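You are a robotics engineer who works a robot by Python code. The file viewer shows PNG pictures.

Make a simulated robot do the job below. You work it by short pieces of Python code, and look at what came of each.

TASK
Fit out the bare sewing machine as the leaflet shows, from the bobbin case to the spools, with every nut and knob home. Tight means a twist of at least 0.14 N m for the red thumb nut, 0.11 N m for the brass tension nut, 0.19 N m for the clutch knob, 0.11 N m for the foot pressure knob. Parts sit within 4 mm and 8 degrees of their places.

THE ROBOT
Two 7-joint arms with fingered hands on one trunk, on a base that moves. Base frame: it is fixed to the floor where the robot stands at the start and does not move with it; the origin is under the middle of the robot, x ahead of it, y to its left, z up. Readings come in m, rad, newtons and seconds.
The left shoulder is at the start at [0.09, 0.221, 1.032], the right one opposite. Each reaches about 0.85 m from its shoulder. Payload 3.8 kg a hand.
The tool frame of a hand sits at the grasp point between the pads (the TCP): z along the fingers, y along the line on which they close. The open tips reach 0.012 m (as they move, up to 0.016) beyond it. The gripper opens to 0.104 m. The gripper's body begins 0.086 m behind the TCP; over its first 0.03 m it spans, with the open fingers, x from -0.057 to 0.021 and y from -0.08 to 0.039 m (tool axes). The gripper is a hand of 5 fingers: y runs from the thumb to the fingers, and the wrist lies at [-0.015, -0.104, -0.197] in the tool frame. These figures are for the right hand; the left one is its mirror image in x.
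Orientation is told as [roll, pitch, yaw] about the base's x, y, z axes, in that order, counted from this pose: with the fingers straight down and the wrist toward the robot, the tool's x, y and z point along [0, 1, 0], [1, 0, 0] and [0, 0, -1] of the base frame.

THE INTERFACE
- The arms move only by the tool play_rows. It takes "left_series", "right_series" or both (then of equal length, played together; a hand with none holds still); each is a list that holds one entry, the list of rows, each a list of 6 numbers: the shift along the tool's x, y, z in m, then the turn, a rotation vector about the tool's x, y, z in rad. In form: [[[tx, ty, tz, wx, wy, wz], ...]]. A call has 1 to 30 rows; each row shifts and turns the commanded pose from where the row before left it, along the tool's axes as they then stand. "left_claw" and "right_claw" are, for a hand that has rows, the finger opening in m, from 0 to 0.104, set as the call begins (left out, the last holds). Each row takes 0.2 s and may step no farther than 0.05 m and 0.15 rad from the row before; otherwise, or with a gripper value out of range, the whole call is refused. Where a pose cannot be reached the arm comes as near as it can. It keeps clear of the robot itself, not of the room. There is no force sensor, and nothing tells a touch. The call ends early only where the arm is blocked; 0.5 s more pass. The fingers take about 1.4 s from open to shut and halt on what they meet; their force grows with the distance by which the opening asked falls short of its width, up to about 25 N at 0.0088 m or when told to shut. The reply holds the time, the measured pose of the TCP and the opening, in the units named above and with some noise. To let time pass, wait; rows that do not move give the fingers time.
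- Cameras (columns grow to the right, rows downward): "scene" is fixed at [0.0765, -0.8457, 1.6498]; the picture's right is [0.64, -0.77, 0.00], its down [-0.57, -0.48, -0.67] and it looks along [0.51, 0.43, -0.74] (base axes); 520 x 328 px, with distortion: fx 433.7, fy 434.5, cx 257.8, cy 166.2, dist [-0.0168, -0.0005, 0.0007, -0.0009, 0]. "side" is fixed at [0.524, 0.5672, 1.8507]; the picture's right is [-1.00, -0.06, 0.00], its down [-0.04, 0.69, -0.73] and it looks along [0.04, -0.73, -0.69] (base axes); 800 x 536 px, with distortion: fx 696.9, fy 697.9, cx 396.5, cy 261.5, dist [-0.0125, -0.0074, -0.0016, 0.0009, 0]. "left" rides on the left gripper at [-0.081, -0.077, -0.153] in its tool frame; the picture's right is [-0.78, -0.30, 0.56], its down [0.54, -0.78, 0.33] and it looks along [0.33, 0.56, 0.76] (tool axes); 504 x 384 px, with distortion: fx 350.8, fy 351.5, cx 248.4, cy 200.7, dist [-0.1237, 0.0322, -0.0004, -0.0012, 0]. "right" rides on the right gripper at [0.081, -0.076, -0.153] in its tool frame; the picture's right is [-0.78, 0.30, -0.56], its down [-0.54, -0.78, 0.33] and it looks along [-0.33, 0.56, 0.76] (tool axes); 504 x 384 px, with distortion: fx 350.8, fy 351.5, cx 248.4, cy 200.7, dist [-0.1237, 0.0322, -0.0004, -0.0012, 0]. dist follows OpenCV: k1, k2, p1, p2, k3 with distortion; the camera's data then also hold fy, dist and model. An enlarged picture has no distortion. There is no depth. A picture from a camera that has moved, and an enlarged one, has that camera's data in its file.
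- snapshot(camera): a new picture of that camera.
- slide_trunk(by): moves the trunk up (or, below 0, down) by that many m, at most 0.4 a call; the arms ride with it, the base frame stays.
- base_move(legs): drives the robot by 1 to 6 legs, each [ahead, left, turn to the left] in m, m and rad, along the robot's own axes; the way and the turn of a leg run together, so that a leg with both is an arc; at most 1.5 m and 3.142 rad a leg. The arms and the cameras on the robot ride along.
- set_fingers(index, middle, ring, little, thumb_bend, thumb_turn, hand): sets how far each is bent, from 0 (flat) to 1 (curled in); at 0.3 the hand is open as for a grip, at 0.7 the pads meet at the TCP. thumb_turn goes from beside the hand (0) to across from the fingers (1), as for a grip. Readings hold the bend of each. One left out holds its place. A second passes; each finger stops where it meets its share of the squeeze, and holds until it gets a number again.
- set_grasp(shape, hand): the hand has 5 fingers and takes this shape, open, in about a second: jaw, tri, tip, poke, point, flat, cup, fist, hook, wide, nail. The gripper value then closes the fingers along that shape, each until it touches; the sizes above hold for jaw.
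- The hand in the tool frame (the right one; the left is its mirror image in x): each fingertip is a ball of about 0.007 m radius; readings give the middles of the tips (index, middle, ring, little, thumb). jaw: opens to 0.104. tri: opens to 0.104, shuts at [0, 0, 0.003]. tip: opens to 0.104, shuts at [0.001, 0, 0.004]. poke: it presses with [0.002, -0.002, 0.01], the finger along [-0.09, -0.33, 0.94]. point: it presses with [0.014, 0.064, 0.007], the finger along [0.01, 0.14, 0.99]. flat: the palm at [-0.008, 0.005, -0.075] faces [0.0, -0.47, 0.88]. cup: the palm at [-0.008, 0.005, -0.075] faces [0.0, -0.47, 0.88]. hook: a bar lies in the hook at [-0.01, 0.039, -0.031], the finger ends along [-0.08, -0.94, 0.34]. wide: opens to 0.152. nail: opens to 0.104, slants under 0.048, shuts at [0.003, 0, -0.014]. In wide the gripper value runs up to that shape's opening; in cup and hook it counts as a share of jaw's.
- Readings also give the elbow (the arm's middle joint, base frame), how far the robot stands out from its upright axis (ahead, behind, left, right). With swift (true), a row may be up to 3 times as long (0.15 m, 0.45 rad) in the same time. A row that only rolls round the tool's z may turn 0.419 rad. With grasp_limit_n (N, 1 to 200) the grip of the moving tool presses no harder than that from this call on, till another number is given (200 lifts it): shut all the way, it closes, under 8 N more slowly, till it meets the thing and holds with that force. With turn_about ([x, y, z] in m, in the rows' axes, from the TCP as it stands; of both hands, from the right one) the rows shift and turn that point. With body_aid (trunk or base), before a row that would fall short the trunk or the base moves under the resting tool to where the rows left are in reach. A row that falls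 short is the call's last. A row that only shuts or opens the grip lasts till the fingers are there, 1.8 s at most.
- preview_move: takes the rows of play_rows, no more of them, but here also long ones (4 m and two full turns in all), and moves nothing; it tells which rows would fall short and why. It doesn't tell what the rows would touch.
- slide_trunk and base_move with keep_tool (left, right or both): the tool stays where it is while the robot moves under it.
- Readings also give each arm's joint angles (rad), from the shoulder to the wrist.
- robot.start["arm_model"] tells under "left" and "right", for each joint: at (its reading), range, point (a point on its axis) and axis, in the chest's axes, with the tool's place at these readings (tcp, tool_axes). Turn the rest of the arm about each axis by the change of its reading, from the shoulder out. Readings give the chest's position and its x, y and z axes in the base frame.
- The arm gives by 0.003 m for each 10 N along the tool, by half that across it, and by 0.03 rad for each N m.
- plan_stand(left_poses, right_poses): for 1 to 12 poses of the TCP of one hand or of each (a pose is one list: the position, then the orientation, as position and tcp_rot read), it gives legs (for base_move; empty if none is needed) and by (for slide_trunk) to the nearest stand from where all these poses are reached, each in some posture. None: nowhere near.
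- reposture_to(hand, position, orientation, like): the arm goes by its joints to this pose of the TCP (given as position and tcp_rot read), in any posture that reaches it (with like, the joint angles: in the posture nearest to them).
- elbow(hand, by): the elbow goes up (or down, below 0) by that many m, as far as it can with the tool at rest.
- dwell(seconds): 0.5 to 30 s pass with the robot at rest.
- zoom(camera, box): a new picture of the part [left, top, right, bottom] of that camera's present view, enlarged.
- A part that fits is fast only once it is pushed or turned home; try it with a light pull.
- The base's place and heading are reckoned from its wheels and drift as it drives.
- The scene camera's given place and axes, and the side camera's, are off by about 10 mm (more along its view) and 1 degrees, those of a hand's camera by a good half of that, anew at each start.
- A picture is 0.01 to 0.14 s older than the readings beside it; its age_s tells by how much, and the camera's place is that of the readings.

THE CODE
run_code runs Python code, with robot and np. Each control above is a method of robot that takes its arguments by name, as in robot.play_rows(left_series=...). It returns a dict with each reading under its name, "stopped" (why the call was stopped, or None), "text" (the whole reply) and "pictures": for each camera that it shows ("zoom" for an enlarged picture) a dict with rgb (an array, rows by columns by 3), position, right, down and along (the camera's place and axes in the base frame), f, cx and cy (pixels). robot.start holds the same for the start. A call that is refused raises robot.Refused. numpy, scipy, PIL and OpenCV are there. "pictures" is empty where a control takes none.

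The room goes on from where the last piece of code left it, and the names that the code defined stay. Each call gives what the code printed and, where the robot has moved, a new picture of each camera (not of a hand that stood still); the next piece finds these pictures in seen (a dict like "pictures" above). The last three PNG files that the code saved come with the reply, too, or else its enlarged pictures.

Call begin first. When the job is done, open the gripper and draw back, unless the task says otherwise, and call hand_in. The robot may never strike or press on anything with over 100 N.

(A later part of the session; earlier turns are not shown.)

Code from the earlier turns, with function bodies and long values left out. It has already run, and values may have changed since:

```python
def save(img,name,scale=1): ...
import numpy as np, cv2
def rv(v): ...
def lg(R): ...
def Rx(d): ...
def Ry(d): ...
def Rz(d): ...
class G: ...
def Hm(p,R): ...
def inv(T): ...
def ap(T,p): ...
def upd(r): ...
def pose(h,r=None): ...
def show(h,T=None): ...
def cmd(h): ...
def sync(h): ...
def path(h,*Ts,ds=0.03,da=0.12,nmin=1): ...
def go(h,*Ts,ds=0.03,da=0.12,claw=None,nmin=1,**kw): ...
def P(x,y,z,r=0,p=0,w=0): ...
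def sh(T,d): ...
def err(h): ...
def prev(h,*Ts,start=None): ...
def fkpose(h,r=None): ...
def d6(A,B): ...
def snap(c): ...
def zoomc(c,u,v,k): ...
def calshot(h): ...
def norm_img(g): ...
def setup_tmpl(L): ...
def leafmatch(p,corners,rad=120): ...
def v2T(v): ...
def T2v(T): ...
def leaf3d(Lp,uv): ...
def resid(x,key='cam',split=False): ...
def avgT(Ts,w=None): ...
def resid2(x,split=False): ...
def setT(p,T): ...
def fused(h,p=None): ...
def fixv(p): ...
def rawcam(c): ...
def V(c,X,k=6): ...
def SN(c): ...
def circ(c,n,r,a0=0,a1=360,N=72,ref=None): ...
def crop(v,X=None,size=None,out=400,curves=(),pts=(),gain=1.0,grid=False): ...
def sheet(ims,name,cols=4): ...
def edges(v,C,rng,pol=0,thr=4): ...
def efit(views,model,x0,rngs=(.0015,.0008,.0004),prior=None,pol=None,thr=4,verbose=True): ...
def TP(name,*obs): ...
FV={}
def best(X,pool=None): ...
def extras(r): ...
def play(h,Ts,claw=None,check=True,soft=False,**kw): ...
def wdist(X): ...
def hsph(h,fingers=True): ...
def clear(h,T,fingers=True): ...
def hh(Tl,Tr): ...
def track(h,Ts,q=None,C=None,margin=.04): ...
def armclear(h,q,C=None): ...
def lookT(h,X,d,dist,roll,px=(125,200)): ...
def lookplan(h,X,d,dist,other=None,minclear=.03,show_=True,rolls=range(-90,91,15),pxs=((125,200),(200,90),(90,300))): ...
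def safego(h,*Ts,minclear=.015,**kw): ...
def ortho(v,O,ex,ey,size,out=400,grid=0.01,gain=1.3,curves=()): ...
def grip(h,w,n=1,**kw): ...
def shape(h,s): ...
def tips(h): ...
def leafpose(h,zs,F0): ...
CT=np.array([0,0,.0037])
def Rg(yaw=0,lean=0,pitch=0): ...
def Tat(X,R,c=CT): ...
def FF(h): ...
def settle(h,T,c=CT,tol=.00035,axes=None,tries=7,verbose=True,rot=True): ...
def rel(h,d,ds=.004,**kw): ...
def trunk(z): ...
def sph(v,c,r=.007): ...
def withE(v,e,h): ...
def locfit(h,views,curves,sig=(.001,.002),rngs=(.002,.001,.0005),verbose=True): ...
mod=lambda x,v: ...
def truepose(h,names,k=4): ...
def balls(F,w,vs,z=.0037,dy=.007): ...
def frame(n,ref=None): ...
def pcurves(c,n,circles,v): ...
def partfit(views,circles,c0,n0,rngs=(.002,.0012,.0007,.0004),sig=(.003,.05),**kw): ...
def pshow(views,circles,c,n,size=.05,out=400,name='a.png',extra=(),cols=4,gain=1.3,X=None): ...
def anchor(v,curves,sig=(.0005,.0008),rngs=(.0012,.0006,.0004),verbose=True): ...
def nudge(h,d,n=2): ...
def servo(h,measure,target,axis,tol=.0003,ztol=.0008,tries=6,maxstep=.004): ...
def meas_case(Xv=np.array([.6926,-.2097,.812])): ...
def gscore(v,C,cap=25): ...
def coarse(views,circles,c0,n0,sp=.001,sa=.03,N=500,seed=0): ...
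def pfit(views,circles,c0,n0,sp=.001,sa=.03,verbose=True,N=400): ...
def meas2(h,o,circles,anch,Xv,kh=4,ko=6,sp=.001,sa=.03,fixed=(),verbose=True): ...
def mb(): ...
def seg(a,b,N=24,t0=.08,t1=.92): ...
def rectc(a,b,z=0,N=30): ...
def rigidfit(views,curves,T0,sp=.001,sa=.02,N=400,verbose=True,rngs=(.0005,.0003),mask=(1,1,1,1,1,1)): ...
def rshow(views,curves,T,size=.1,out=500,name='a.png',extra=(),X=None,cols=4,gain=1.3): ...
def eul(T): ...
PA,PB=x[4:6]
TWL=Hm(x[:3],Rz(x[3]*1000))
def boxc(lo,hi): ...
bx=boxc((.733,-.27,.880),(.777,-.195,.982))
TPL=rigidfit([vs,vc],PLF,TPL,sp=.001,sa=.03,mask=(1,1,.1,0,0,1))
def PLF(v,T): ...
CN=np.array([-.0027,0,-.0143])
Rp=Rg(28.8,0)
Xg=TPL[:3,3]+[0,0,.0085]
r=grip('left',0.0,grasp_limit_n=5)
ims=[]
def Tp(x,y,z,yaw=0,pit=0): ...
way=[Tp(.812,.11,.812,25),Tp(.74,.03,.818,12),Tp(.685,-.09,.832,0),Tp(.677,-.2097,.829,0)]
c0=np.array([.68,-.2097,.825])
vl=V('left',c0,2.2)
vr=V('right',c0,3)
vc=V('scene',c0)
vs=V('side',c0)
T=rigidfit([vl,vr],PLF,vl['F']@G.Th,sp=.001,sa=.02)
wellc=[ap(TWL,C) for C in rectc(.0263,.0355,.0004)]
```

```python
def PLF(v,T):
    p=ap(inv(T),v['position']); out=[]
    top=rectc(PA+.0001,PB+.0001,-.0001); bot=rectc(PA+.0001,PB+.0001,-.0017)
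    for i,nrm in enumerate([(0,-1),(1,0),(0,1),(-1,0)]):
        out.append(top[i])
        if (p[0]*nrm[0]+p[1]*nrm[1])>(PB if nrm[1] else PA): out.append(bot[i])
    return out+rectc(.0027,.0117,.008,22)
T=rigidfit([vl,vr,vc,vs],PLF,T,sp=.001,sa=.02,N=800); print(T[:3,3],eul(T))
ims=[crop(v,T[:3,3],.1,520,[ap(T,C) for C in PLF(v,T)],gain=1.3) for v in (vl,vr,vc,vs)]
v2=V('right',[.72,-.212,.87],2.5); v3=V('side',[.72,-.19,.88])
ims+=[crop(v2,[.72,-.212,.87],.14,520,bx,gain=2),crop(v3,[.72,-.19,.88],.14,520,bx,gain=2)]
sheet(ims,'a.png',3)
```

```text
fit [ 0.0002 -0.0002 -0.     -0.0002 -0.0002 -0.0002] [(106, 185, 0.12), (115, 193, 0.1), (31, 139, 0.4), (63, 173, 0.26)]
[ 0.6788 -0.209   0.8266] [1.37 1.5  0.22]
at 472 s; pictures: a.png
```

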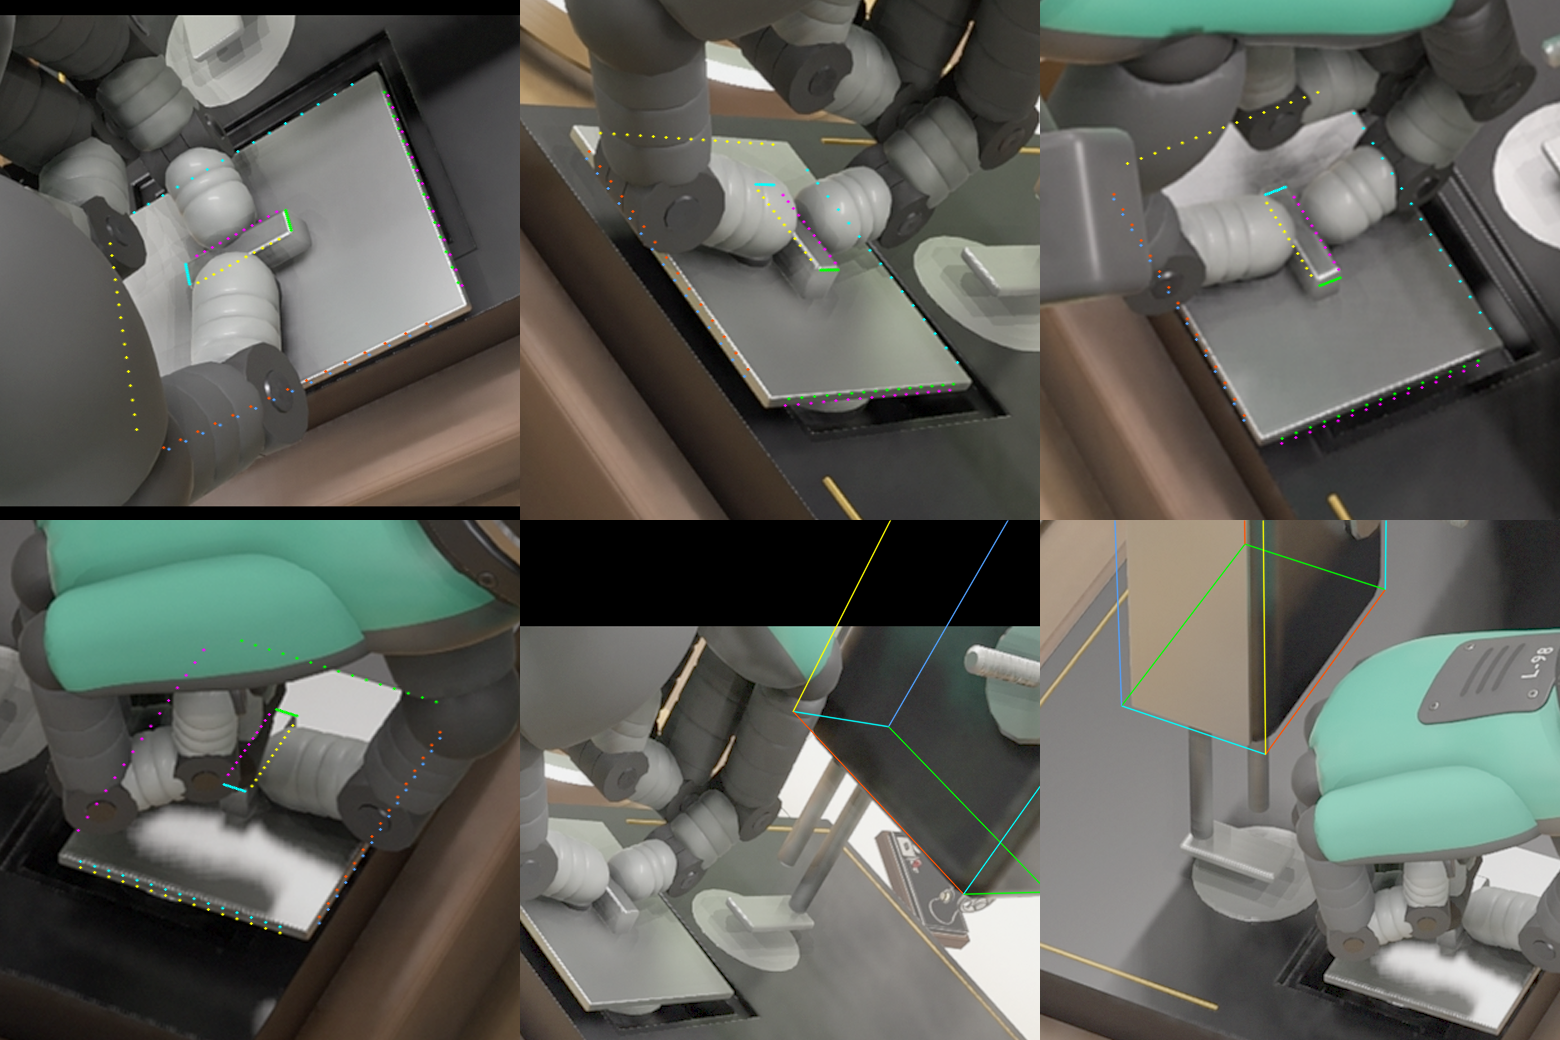

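```python
Tf=rigidfit([vc,vs],PLF,sh(T,[0,0,.0012]),sp=.0008,sa=.02,N=800); print(Tf[:3,3],eul(Tf))
G.Th=inv(cmd('left'))@Tf
go('left',Tp(.6924,-.2097,.8235,-.1,-3.5),ds=.004,da=.03)
def mplate():
    c0=(cmd('left')@G.Th)[:3,3]
    vs_=[V('scene',c0),V('side',c0)]
    T=rigidfit(vs_,PLF,cmd('left')@G.Th,sp=.0008,sa=.015,N=500); G.Th=inv(cmd('left'))@T; G.last=(vs_,PLF,T); print('  plate',np.round((T[:3,3]-[.6924,-.2097,.8173])*1000,1),eul(T)); return T
T=mplate()
vl=V('left',T[:3,3],2.2); vr=V('right',T[:3,3],3.3)
ims=[crop(v,T[:3,3],.11,520,[ap(T,C) for C in PLF(v,T)],gain=1.3) for v in G.last[0]]+[crop(v,T[:3,3],.11,520,gain=1.5) for v in (vl,vr)]
v2=V('right',[.72,-.212,.87],2.5); v3=V('side',[.72,-.19,.88])
ims+=[crop(v2,[.72,-.212,.87],.14,520,gain=2),crop(v3,[.72,-.19,.88],.14,520,gain=2)]
sheet(ims,'a.png',3); print(err('left'))
```

```text
fit [ 0.0002 -0.0001 -0.0001 -0.0001  0.0003 -0.0001] [(94, 209, 0.2), (55, 166, 0.24)]
[ 0.679  -0.208   0.8273] [1.98 1.98 0.61]
  fit [ 0.0001  0.     -0.0002  0.0001  0.0005  0.    ] [(93, 213, 0.19), (62, 144, 0.17)]
  plate [-0.3 -1.7  7.6] [ 0.79 -3.15 -0.08]
(array([ 1.8, -0.4, -0.7]), array([ 0.57, -0.03,  0.  ]))
at 479 s; pictures: scene, left, side, a.png
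```

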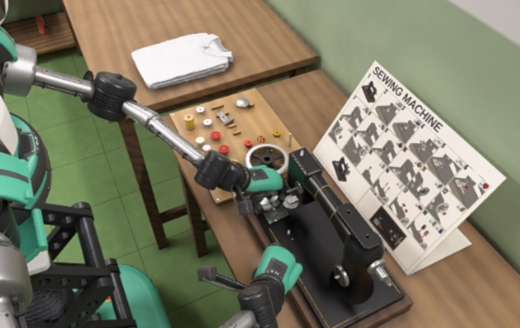

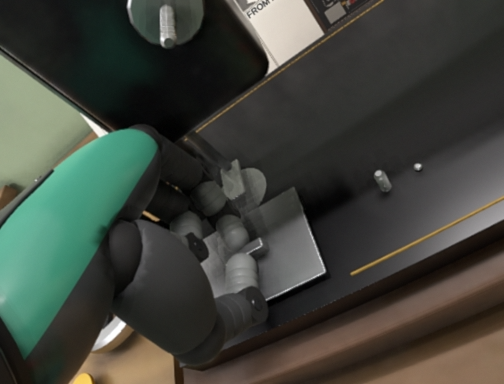

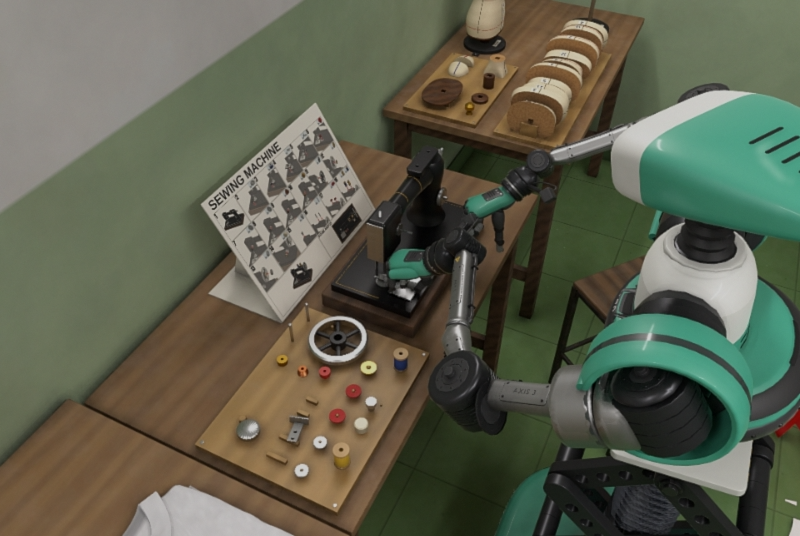

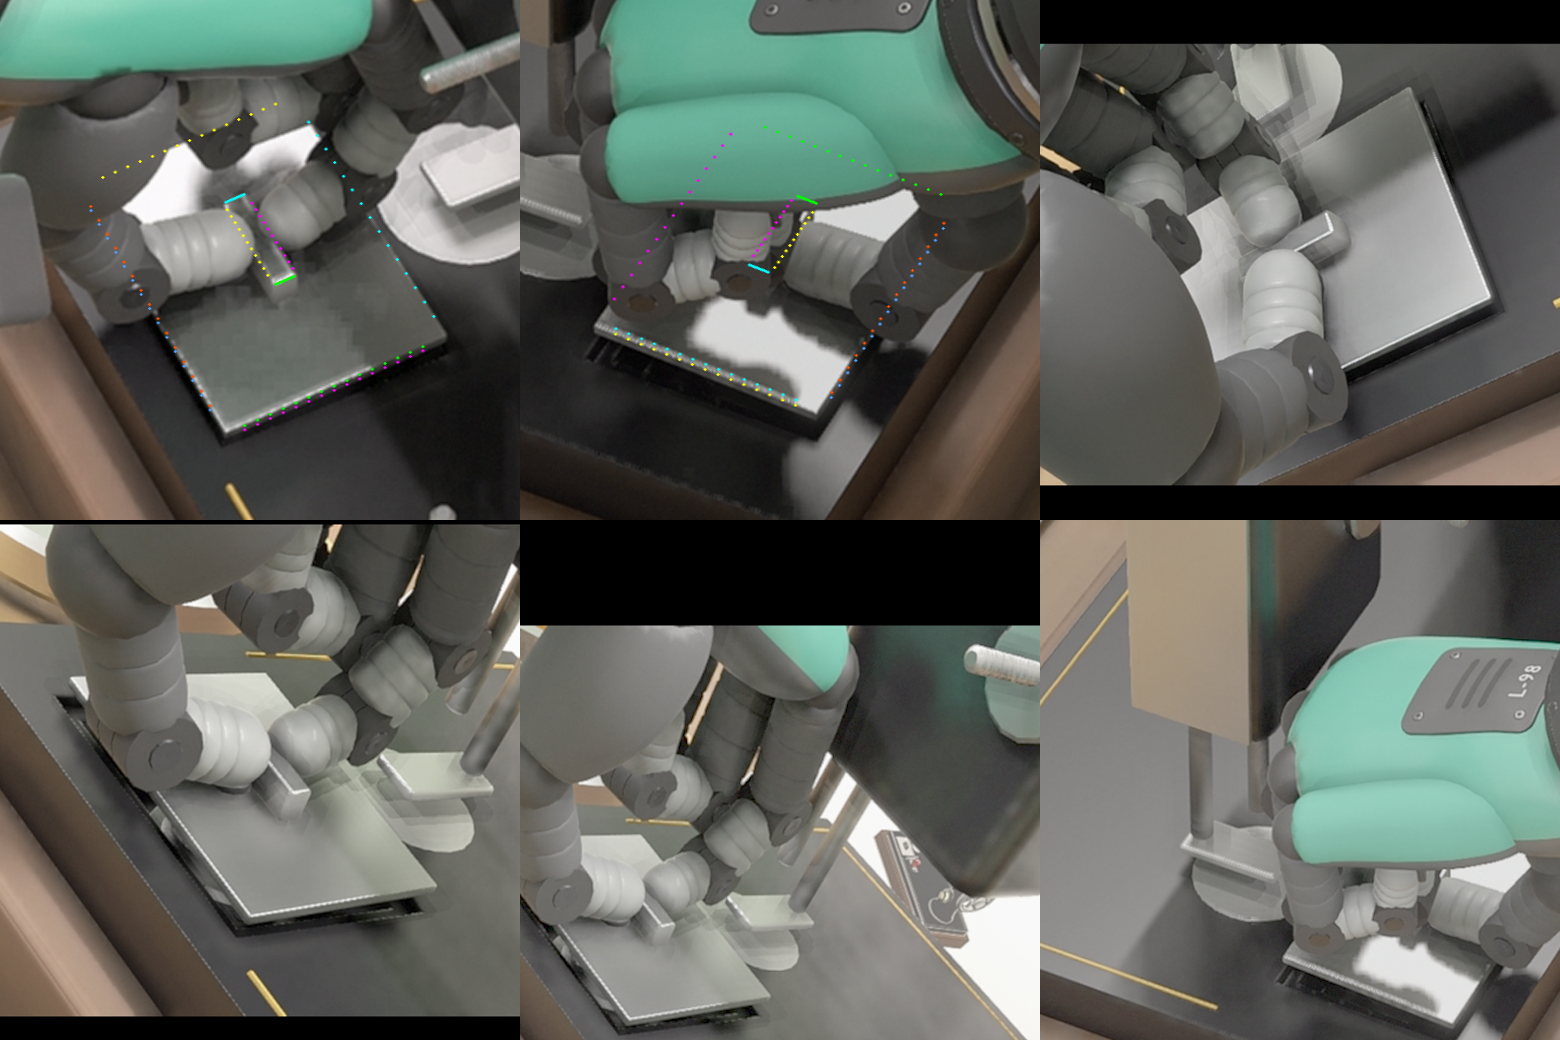

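```python
go('left',sh(cmd('left'),[.0003,.0012,-.0035]),ds=.0015)
T=mplate()
def corners():
    A=np.array([.6924-.026,-.2097-.035,.818]);B=np.array([.6924-.026,-.2097+.035,.818]);C=np.array([.6924+.026,-.2097-.035,.818]);D=np.array([.6924+.026,-.2097+.035,.818])
    ims=[crop(V(c,X,6),X,.02,380,gain=2) for c,X in [('left',A),('right',A),('scene',A),('side',B),('right',B),('left',C),('right',C),('side',D)]]
    sheet(ims,'a.png',4)
corners()
```

```text
fit [-0.      0.0001 -0.0004  0.0003  0.0006  0.0004] [(90, 215, 0.2), (75, 145, 0.14)]
  plate [1.3 0.7 3.5] [ 1.5  -2.83 -0.4 ]
at 487 s; pictures: scene, left, side, a.png
```

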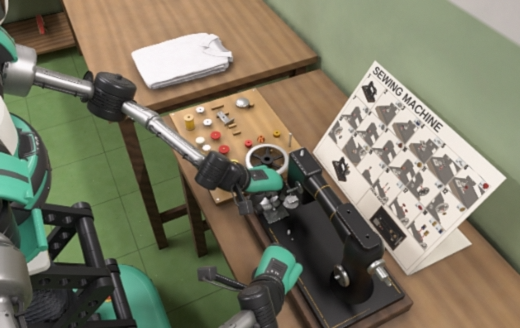

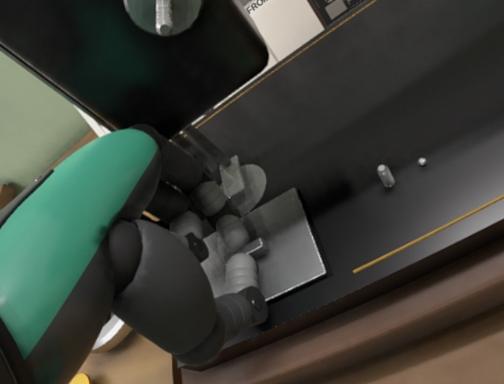

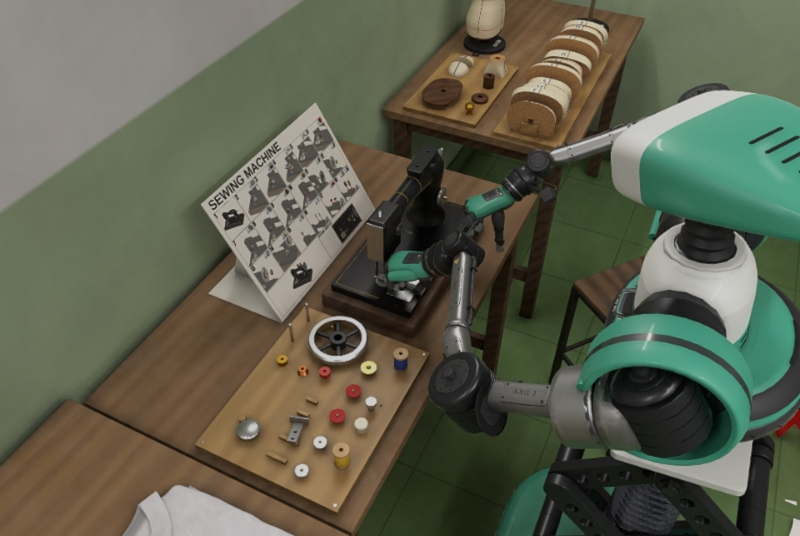

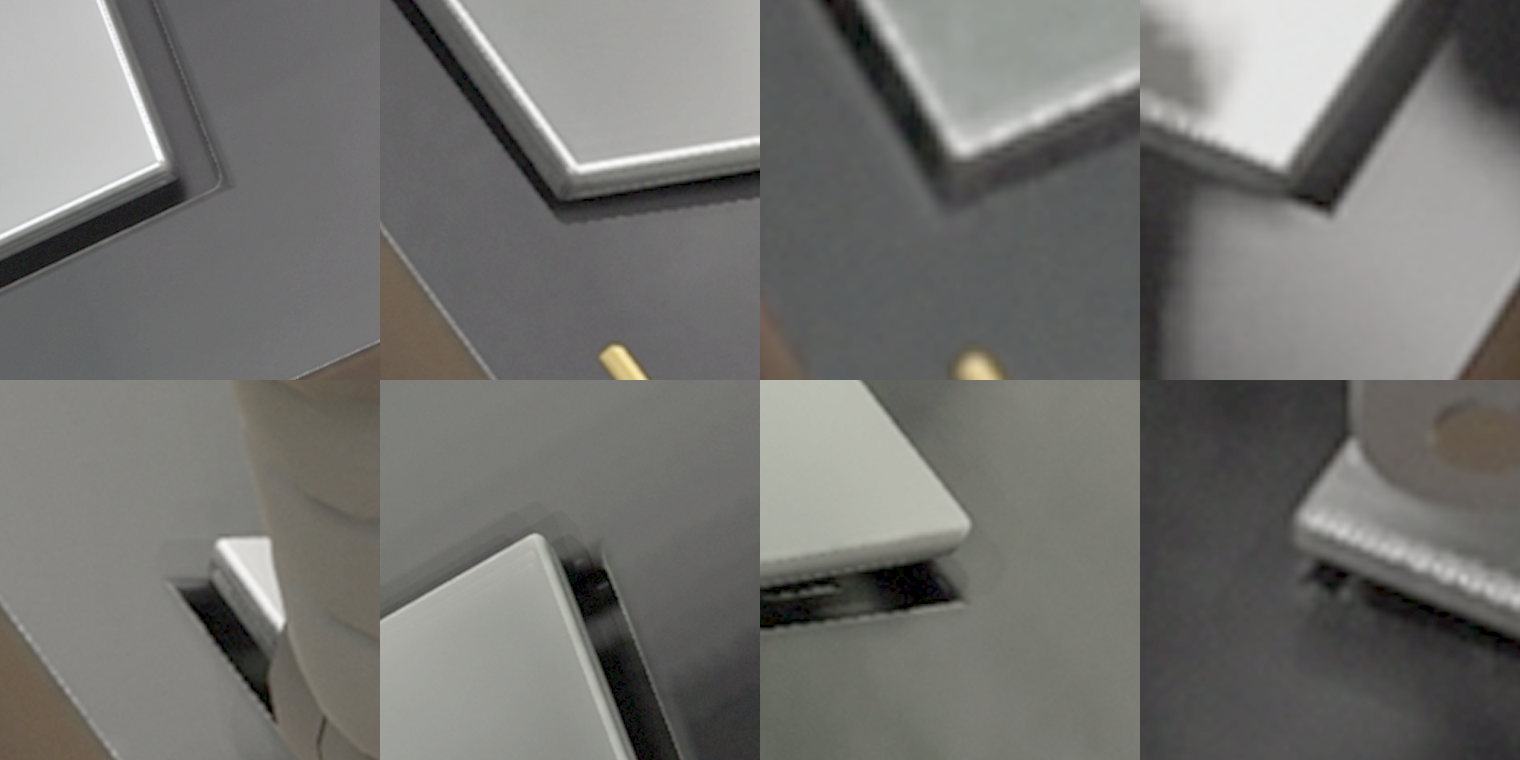

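```python
go('left',sh(cmd('left'),[-.0008,-.0007,-.0003]),sh(cmd('left'),[-.0008,-.0007,-.002]),ds=.001)
T=mplate(); corners()
```

```text
fit [ 0.0002 -0.     -0.0001  0.0001  0.0001  0.0001] [(100, 218, 0.17), (69, 143, 0.16)]
  plate [ 0.3 -0.6  2. ] [ 1.18 -2.36 -0.83]
at 495 s; pictures: scene, side, a.png
```

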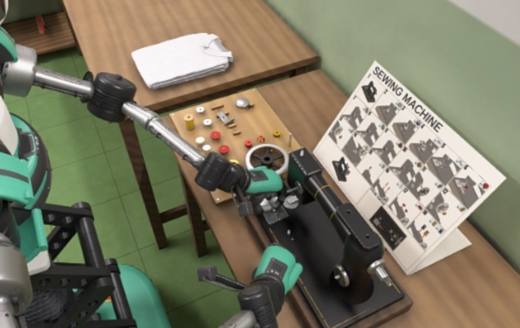

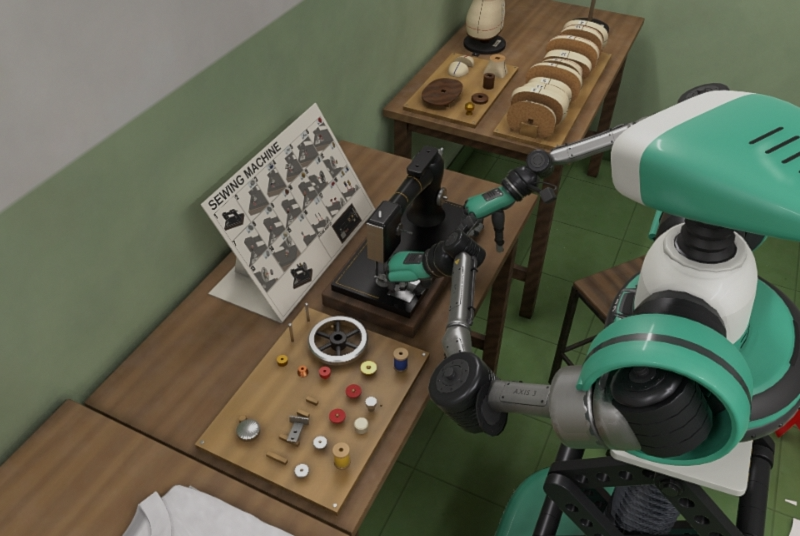

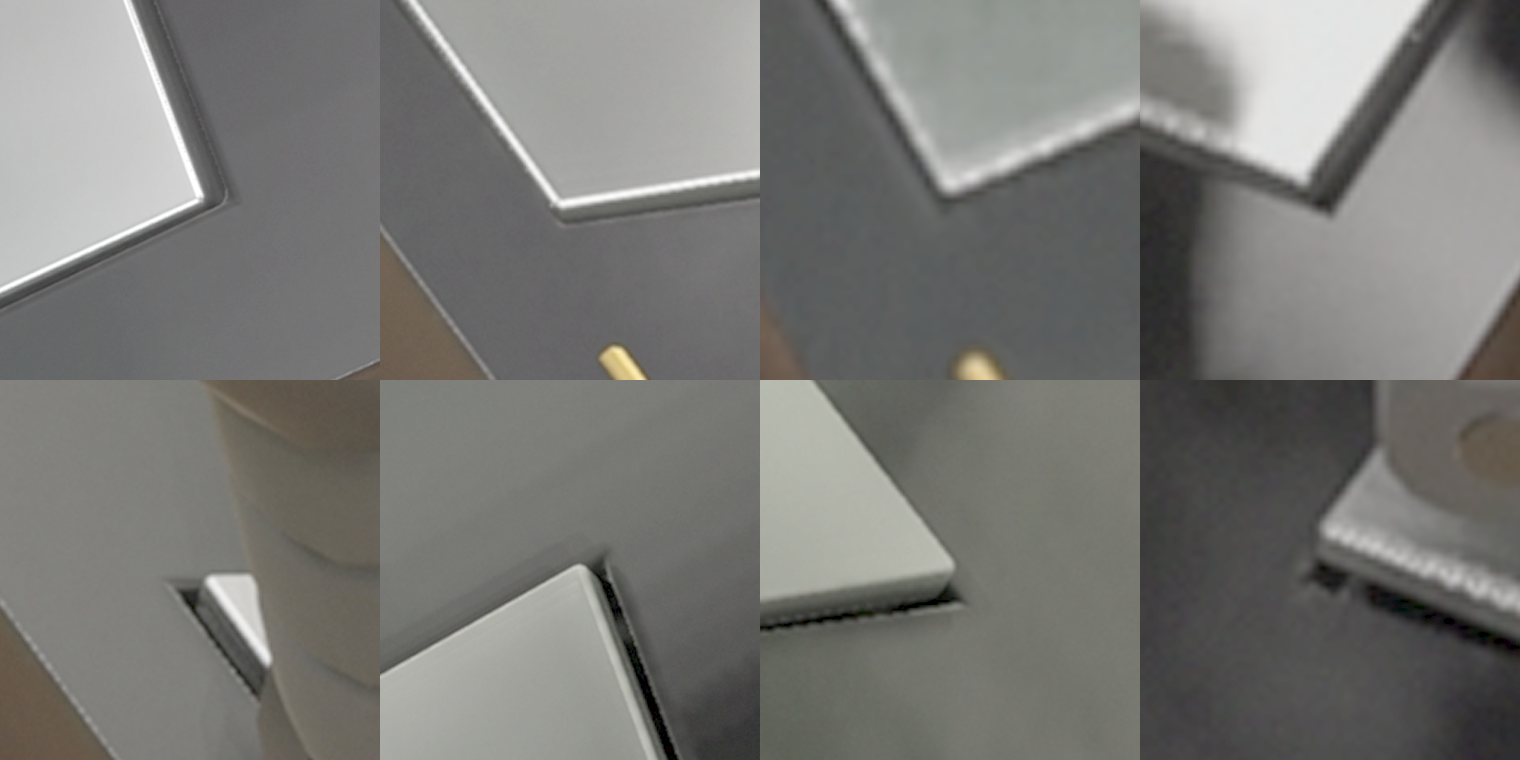

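```python
go('left',sh(cmd('left'),[0,0.0002,-.0015]),ds=.001)
grip('left',.011); print(G.r['left_grip_width'],err('left'))
go('left',sh(cmd('left'),[-.001,0,.014]),ds=.005); go('left',sh(cmd('left'),[-.03,0.01,.02]),ds=.012)
corners()
c0=np.array([.6924,-.2097,.8175]); vs_=[V('scene',c0),V('side',c0)]
go('left',P(.64,-.02,.93,0,-10,-10))
```

```text
0.0135 (array([ 1.2, -0.2, -0.6]), array([ 0.41, -0.15,  0.04]))
at 508 s; pictures: scene, left, side, a.png
```

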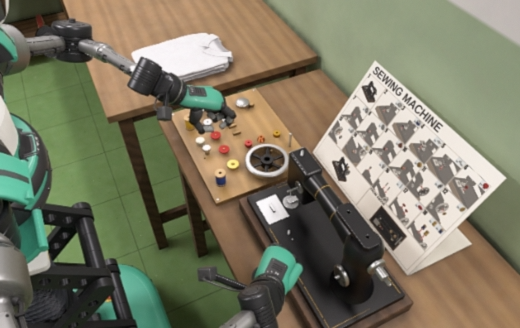

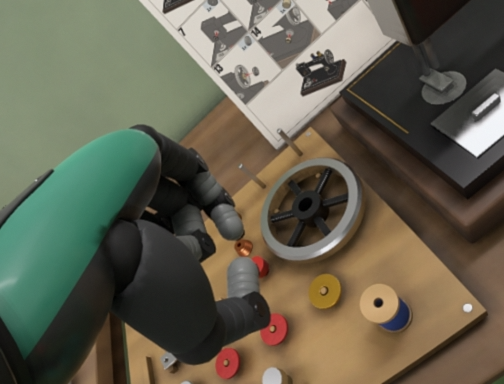

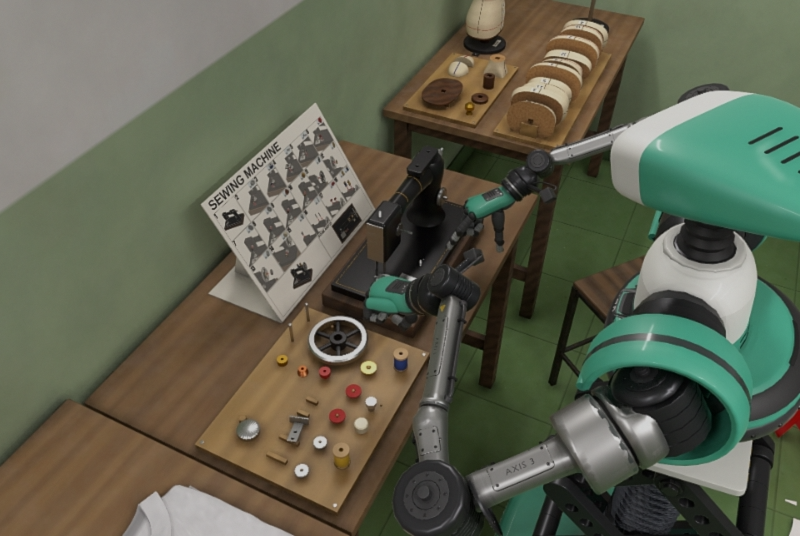

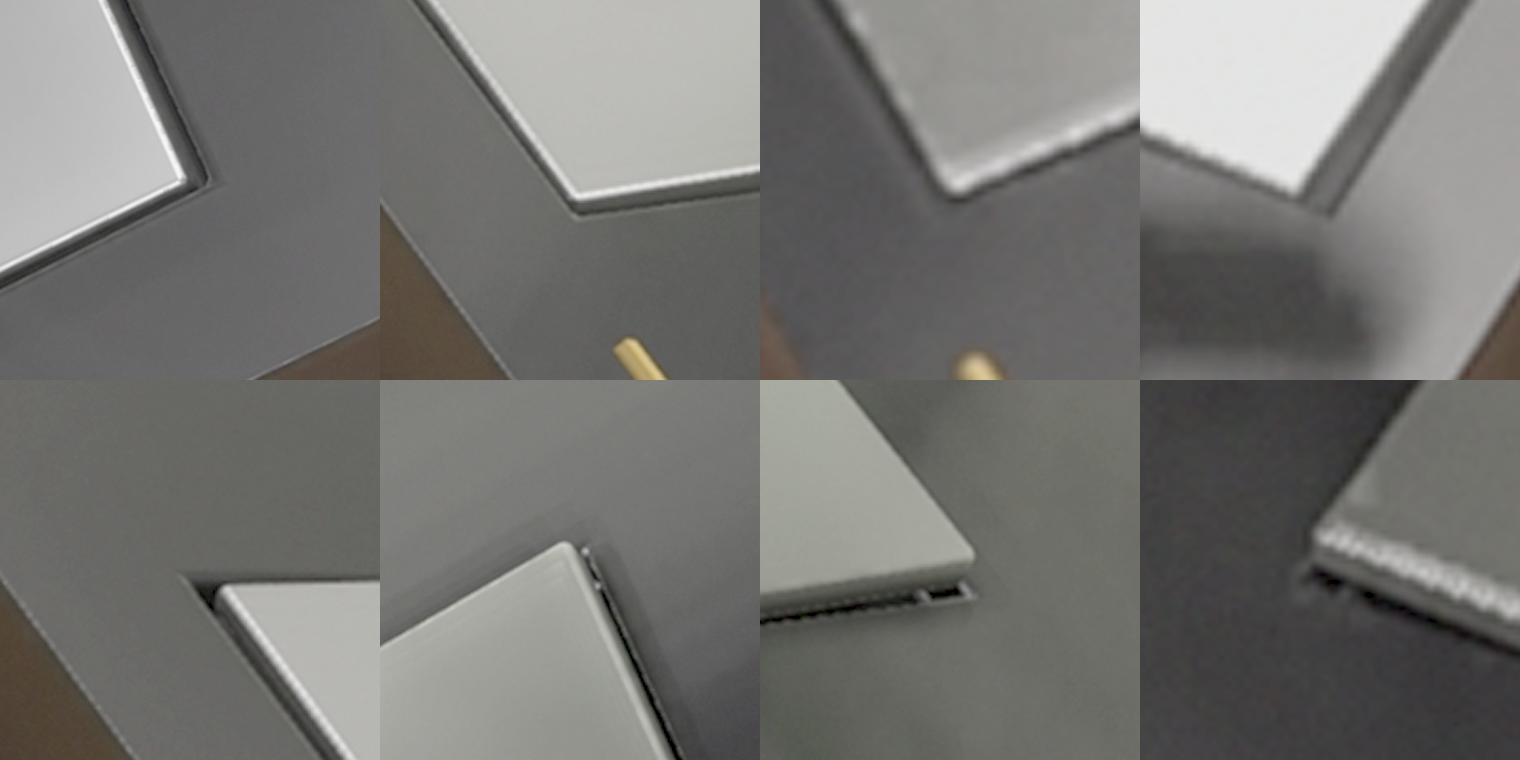

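```python
grip('left',.019)
Rq=Ry(-7)@Rg(2,0); Xh=np.array([.6895,-.2097,.8185+.0095])
go('left',Tat(Xh+[-.02,0.01,.03],Rq,CN),Tat(Xh+[0,0,.012],Rq,CN),ds=.02)
settle('left',Tat(Xh+[0,0,.010],Rq,CN),c=CN,tol=.0006)
rel('left',[0,0,-.010],ds=.004); print(ap(FF('left'),CN)-Xh,tips('left')[::4])
ims=[]
for k in range(3):
    rel('left',[-.002,0,0],ds=.001); print(ap(FF('left'),CN)-Xh,tips('left')[::4])
    C=np.array([.6924+.026,-.2097-.035,.818])
    ims+=[crop(V('right',Xh,6),Xh,.05,380,gain=1.5),crop(V('right',C,6),C,.02,380,gain=2)]
sheet(ims,'a.png',4)
```

```text
WARN off by (array([-7.8, -0.8, -4.7]), array([-0.15, -1.19, -0.36]))
WARN off by (array([-9. , -1. , -5.7]), array([-0.21, -0.96, -0.31]))
WARN off by (array([-10.4,  -1.3,  -6.8]), array([-0.2 , -1.13, -0.31]))
WARN off by (array([-11.8,  -1.5,  -8. ]), array([-0.2 , -1.25, -0.31]))
WARN off by (array([-13. ,  -2.1,  -8.9]), array([-0.2 , -1.3 , -0.48]))
settled 7 [-1.77 -0.89 -1.09] [-0.21 -0.04 -0.43]
WARN off by (array([-11. ,  -3.7,  -3.5]), array([-0.4 , -2.28, -0.51]))
[-0.0007 -0.0012  0.0043] [[-1.8, 18.0, -13.0], [-2.5, -16.2, -15.5]]
WARN off by (array([-9. , -3.7, -3.3]), array([-0.29, -2.22, -0.5 ]))
[-0.0016 -0.0016  0.0049] [[-1.8, 18.0, -13.0], [-1.6, -18.4, -15.5]]
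[-0.0005 -0.0015  0.0052] [[-3.0, 17.2, -14.9], [-2.1, -17.4, -14.5]]
[-0.0018 -0.0003  0.0055] [[-2.2, 18.4, -12.8], [-2.1, -17.4, -14.5]]
at 529 s; pictures: scene, left, side, a.png
```

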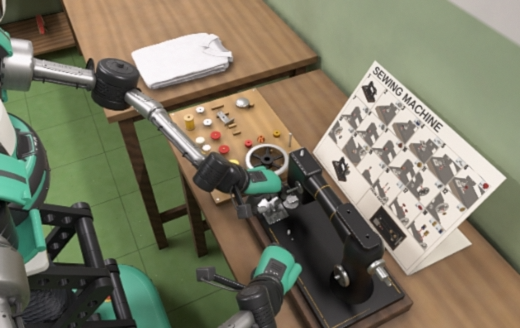

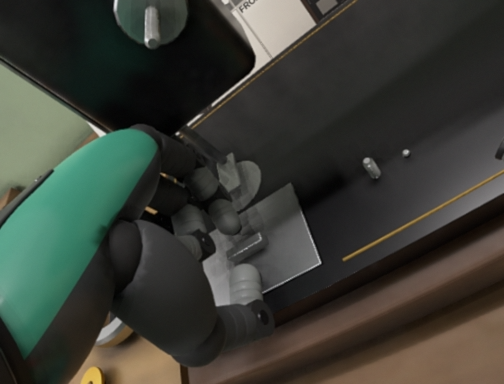

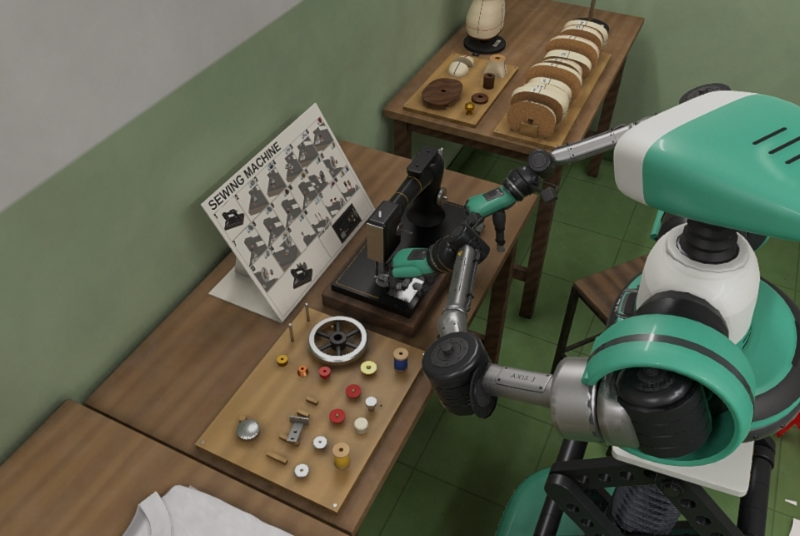

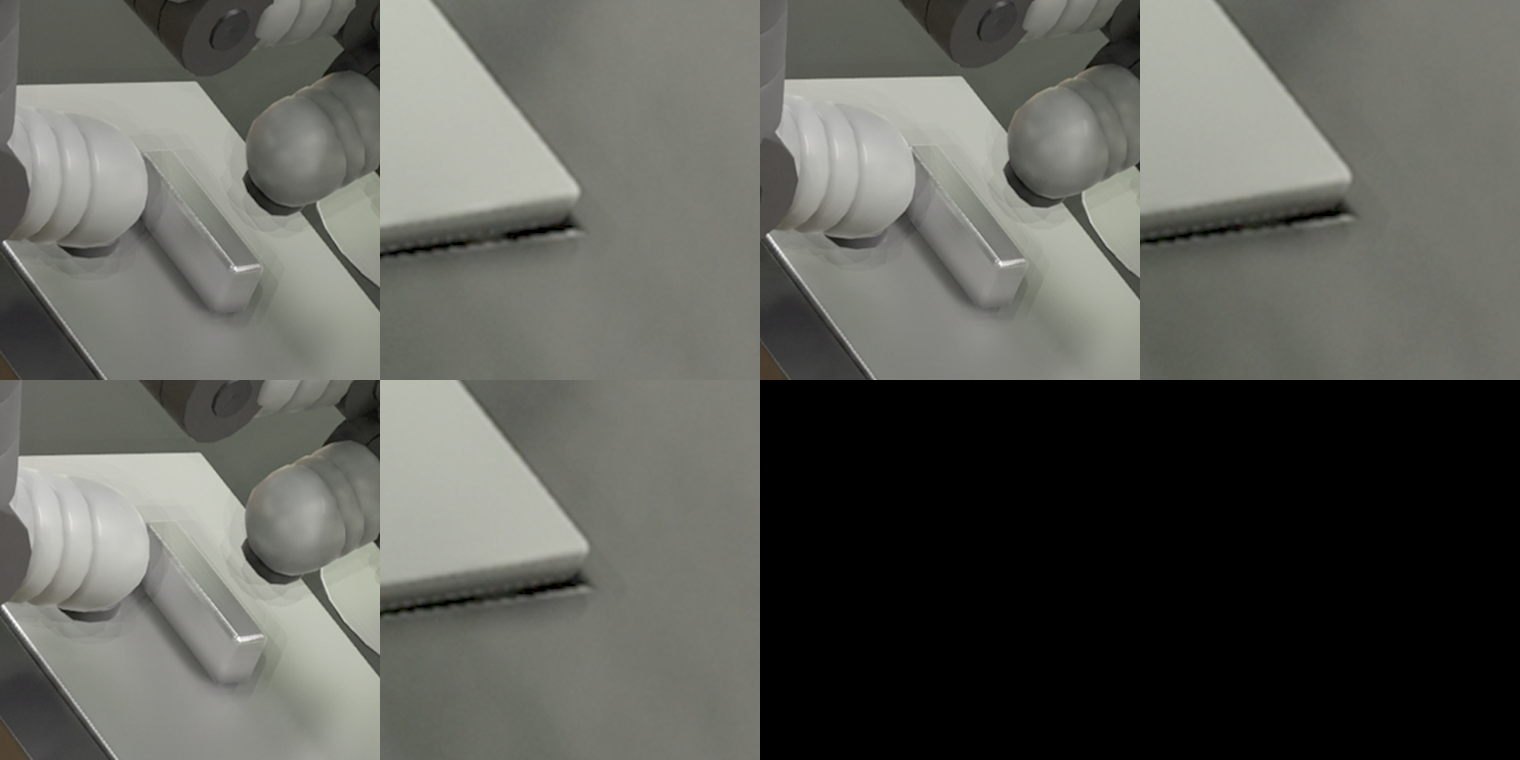

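```python
print(err('left'))
Tn=sh(pose('left'),[-.003,0,0]); go('left',Tn,ds=.004); print(err('left'),ap(FF('left'),CN)-Xh)
lib=r'''
def pushed(h,c=CT): return np.linalg.norm(ap(pose(h),c)-ap(cmd(h),c))
def settle(h,T,c=CT,tol=.00035,axes=None,tries=6,verbose=True,rot=True):
    A=np.eye(3) if axes is None else np.array(axes,float)
    for k in range(tries+1):
        F=FF(h); e=ap(T,c)-ap(F,c); w=lg(T[:3,:3]@F[:3,:3].T)
        m=np.linalg.norm(A@e)
        if (m<tol*(1+.12*k) and np.linalg.norm(e)<.001 and (not rot or np.linalg.norm(w)<.012)) or k==tries: break
        if np.linalg.norm(e)>.006 or np.linalg.norm(ap(F,c)-ap(cmd(h),c))>.0045: print('settle: held up?',e,err(h)); raise RuntimeError('far')
        C=cmd(h); g=1.0 if k==0 else 0.7
        R=rv(w*.8)@C[:3,:3] if (rot and np.linalg.norm(w)>.008) else C[:3,:3]
        play(h,[Tat(ap(C,c)+g*e,R,c)]*2,check=False)
    if verbose: print('settled',k,np.round(-e*1000,2),np.round(-np.degrees(w),2))
    return F
def nudge(h,d,n=2):
    if pushed(h)>.0055: print('nudge: held up?',err(h)); raise RuntimeError('held')
    return play(h,[sh(cmd(h),np.array(d,float))]*n,check=False)
def imshift(a,b,X,size=.03):
    A=cv2.cvtColor(crop(a,X,size,200),cv2.COLOR_RGB2GRAY).astype(np.float32);B=cv2.cvtColor(crop(b,X,size,200),cv2.COLOR_RGB2GRAY).astype(np.float32)
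    try: cc,M=cv2.findTransformECC(A,B,np.eye(2,3,dtype=np.float32),cv2.MOTION_TRANSLATION)
    except Exception: return None
    return np.round(M[:,2]*size/200*1000,2),round(cc,2)
def machine_check():
    for nm,X,key in [('dial',[.712,-.45,.884],'dial'),('h2',[.754,-.449,.994],'top'),('pstud',[.755,-.217,.988],'head')]:
        print(nm,[imshift(FV[key][i],V(c,X),np.array(X)) for i,c in enumerate(('side','scene'))])
'''
open('lib19.py','w').write(lib); exec(lib)
machine_check()
save(crop(V('right',[.72,-.212,.87],2.5),[.72,-.212,.865],.12,600,gain=2),'a.png')
```

```text
(array([-6.2, -1.9, -1.8]), array([ 0.04, -1.64, -0.63]))
(array([ 1.1,  1.5, -2.4]), array([-0.06, -0.06, -0.18])) [-0.0035  0.0012  0.0044]
dial [(array([-0.07,  0.01], dtype=float32), 0.98), (array([ 0.05, -0.  ], dtype=float32), 0.99)]
h2 [(array([-0.04,  0.03], dtype=float32), 0.98), (array([-0.04, -0.07], dtype=float32), 0.99)]
pstud [(array([0.01, 0.1 ], dtype=float32), 0.99), (array([ 0.02, -0.01], dtype=float32), 1.0)]
at 535 s; pictures: scene, side, a.png
```

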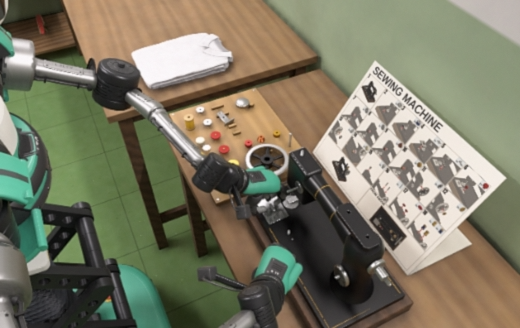

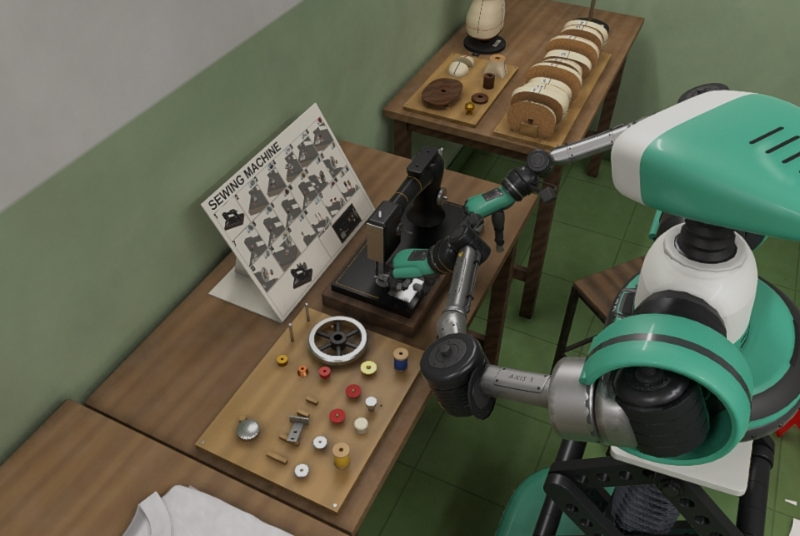

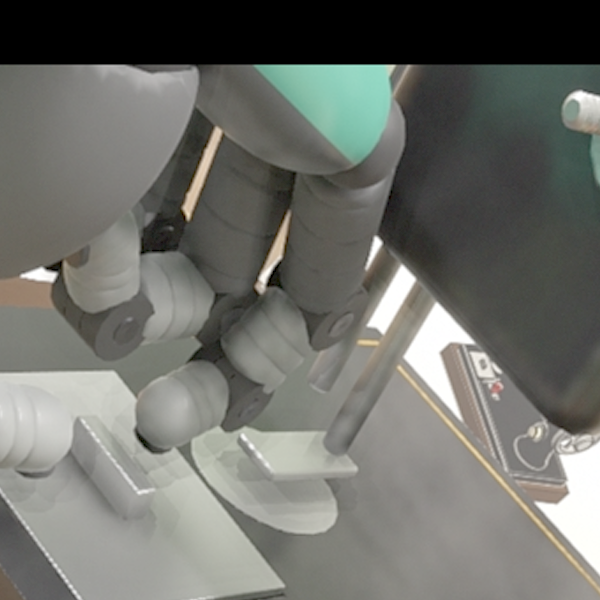

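```python
ims=[]
for d in ([0,-.0005,-.0045],[-.0017,0,0],[-.0017,0,0]):
    rel('left',d,ds=.0015); print(ap(FF('left'),CN)-Xh,tips('left')[::4],err('left'))
    ims+=[crop(V('right',Xh,6),Xh,.05,380,gain=1.5),crop(V('right',C,6),C,.02,380,gain=2)]
    if pushed('left')>.005: break
sheet(ims,'a.png',4)
```

```text
[-0.0026  0.0012  0.0005] [[-2.0, 16.6, -13.0], [-1.6, -18.6, -15.4]] (array([ 1.8,  1.1, -0.5]), array([ 0.4 , -0.05, -0.06]))
[-0.0039  0.0011  0.0002] [[-2.0, 16.6, -13.0], [-1.6, -18.6, -15.4]] (array([ 2.8,  1.5, -0.9]), array([ 0.29, -0.05, -0.08]))
[-0.0056  0.0009  0.0001] [[-2.0, 16.6, -13.0], [-1.6, -18.6, -15.4]] (array([ 3.2,  2. , -2.1]), array([ 0.29, -0.05, -0.08]))
at 543 s; pictures: scene, left, side, a.png
```

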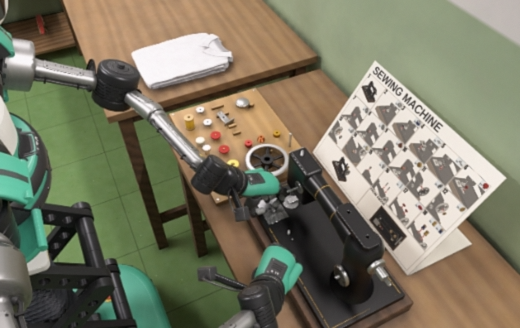

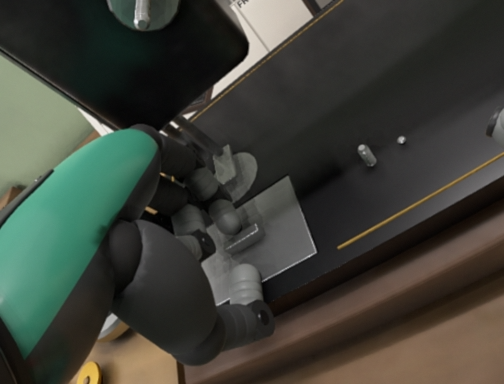

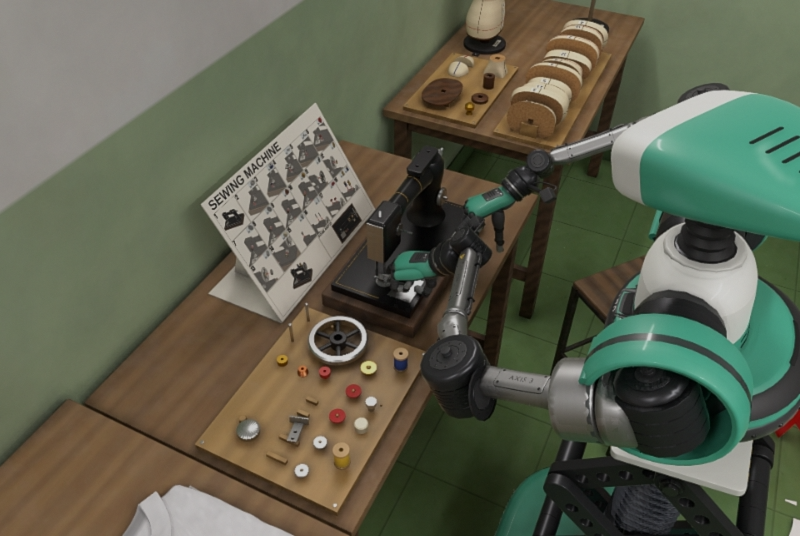

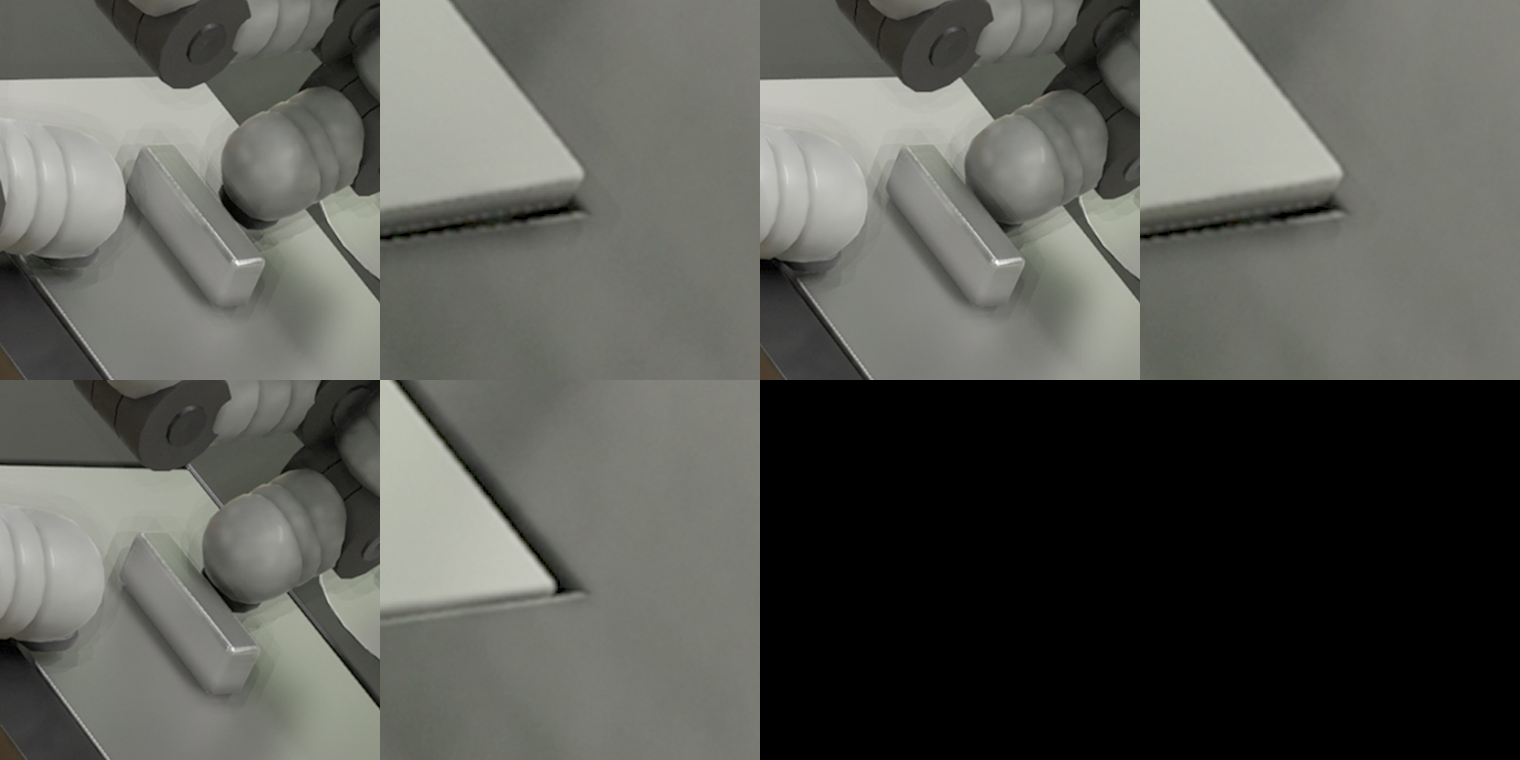

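```python
rel('left',[.0008,0,.003],ds=.003); rel('left',[-.001,0,.006],ds=.003); rel('left',[-.009,0,0],ds=.004)
rel('left',[0,0,-.005],ds=.002); print(err('left'),tips('left')[::4])
rel('left',[-.002,0,.008],ds=.004); go('left',sh(cmd('left'),[-.03,0.01,.015]),ds=.012)
corners()
go('left',P(.66,.0,.90,0,-5,0))
shape('left','tip'); grip('left',.03)
Xq=np.array([.732,.165,.783])
safego('left',P(.70,.22,.84,0,0,0))
gl=[V('left',Xq,3.5)]
safego('left',Tat([.775,.20,.85],Rg(-60,10)))
gl+=[V('left',Xq,3.5)]
go('left',P(.66,.05,.92,0,-5,0))
gl+=[V('side',Xq),V('scene',Xq)]
sheet([crop(v,Xq,.08,640) for v in gl],'b.png',2)
```

```text
(array([ 1.4,  1.4, -1.2]), array([ 0.29, -0.05, -0.08])) [[-2.0, 16.6, -13.0], [-2.5, -18.4, -15.1]]
at 571 s; pictures: scene, left, side, a.png, b.png
```

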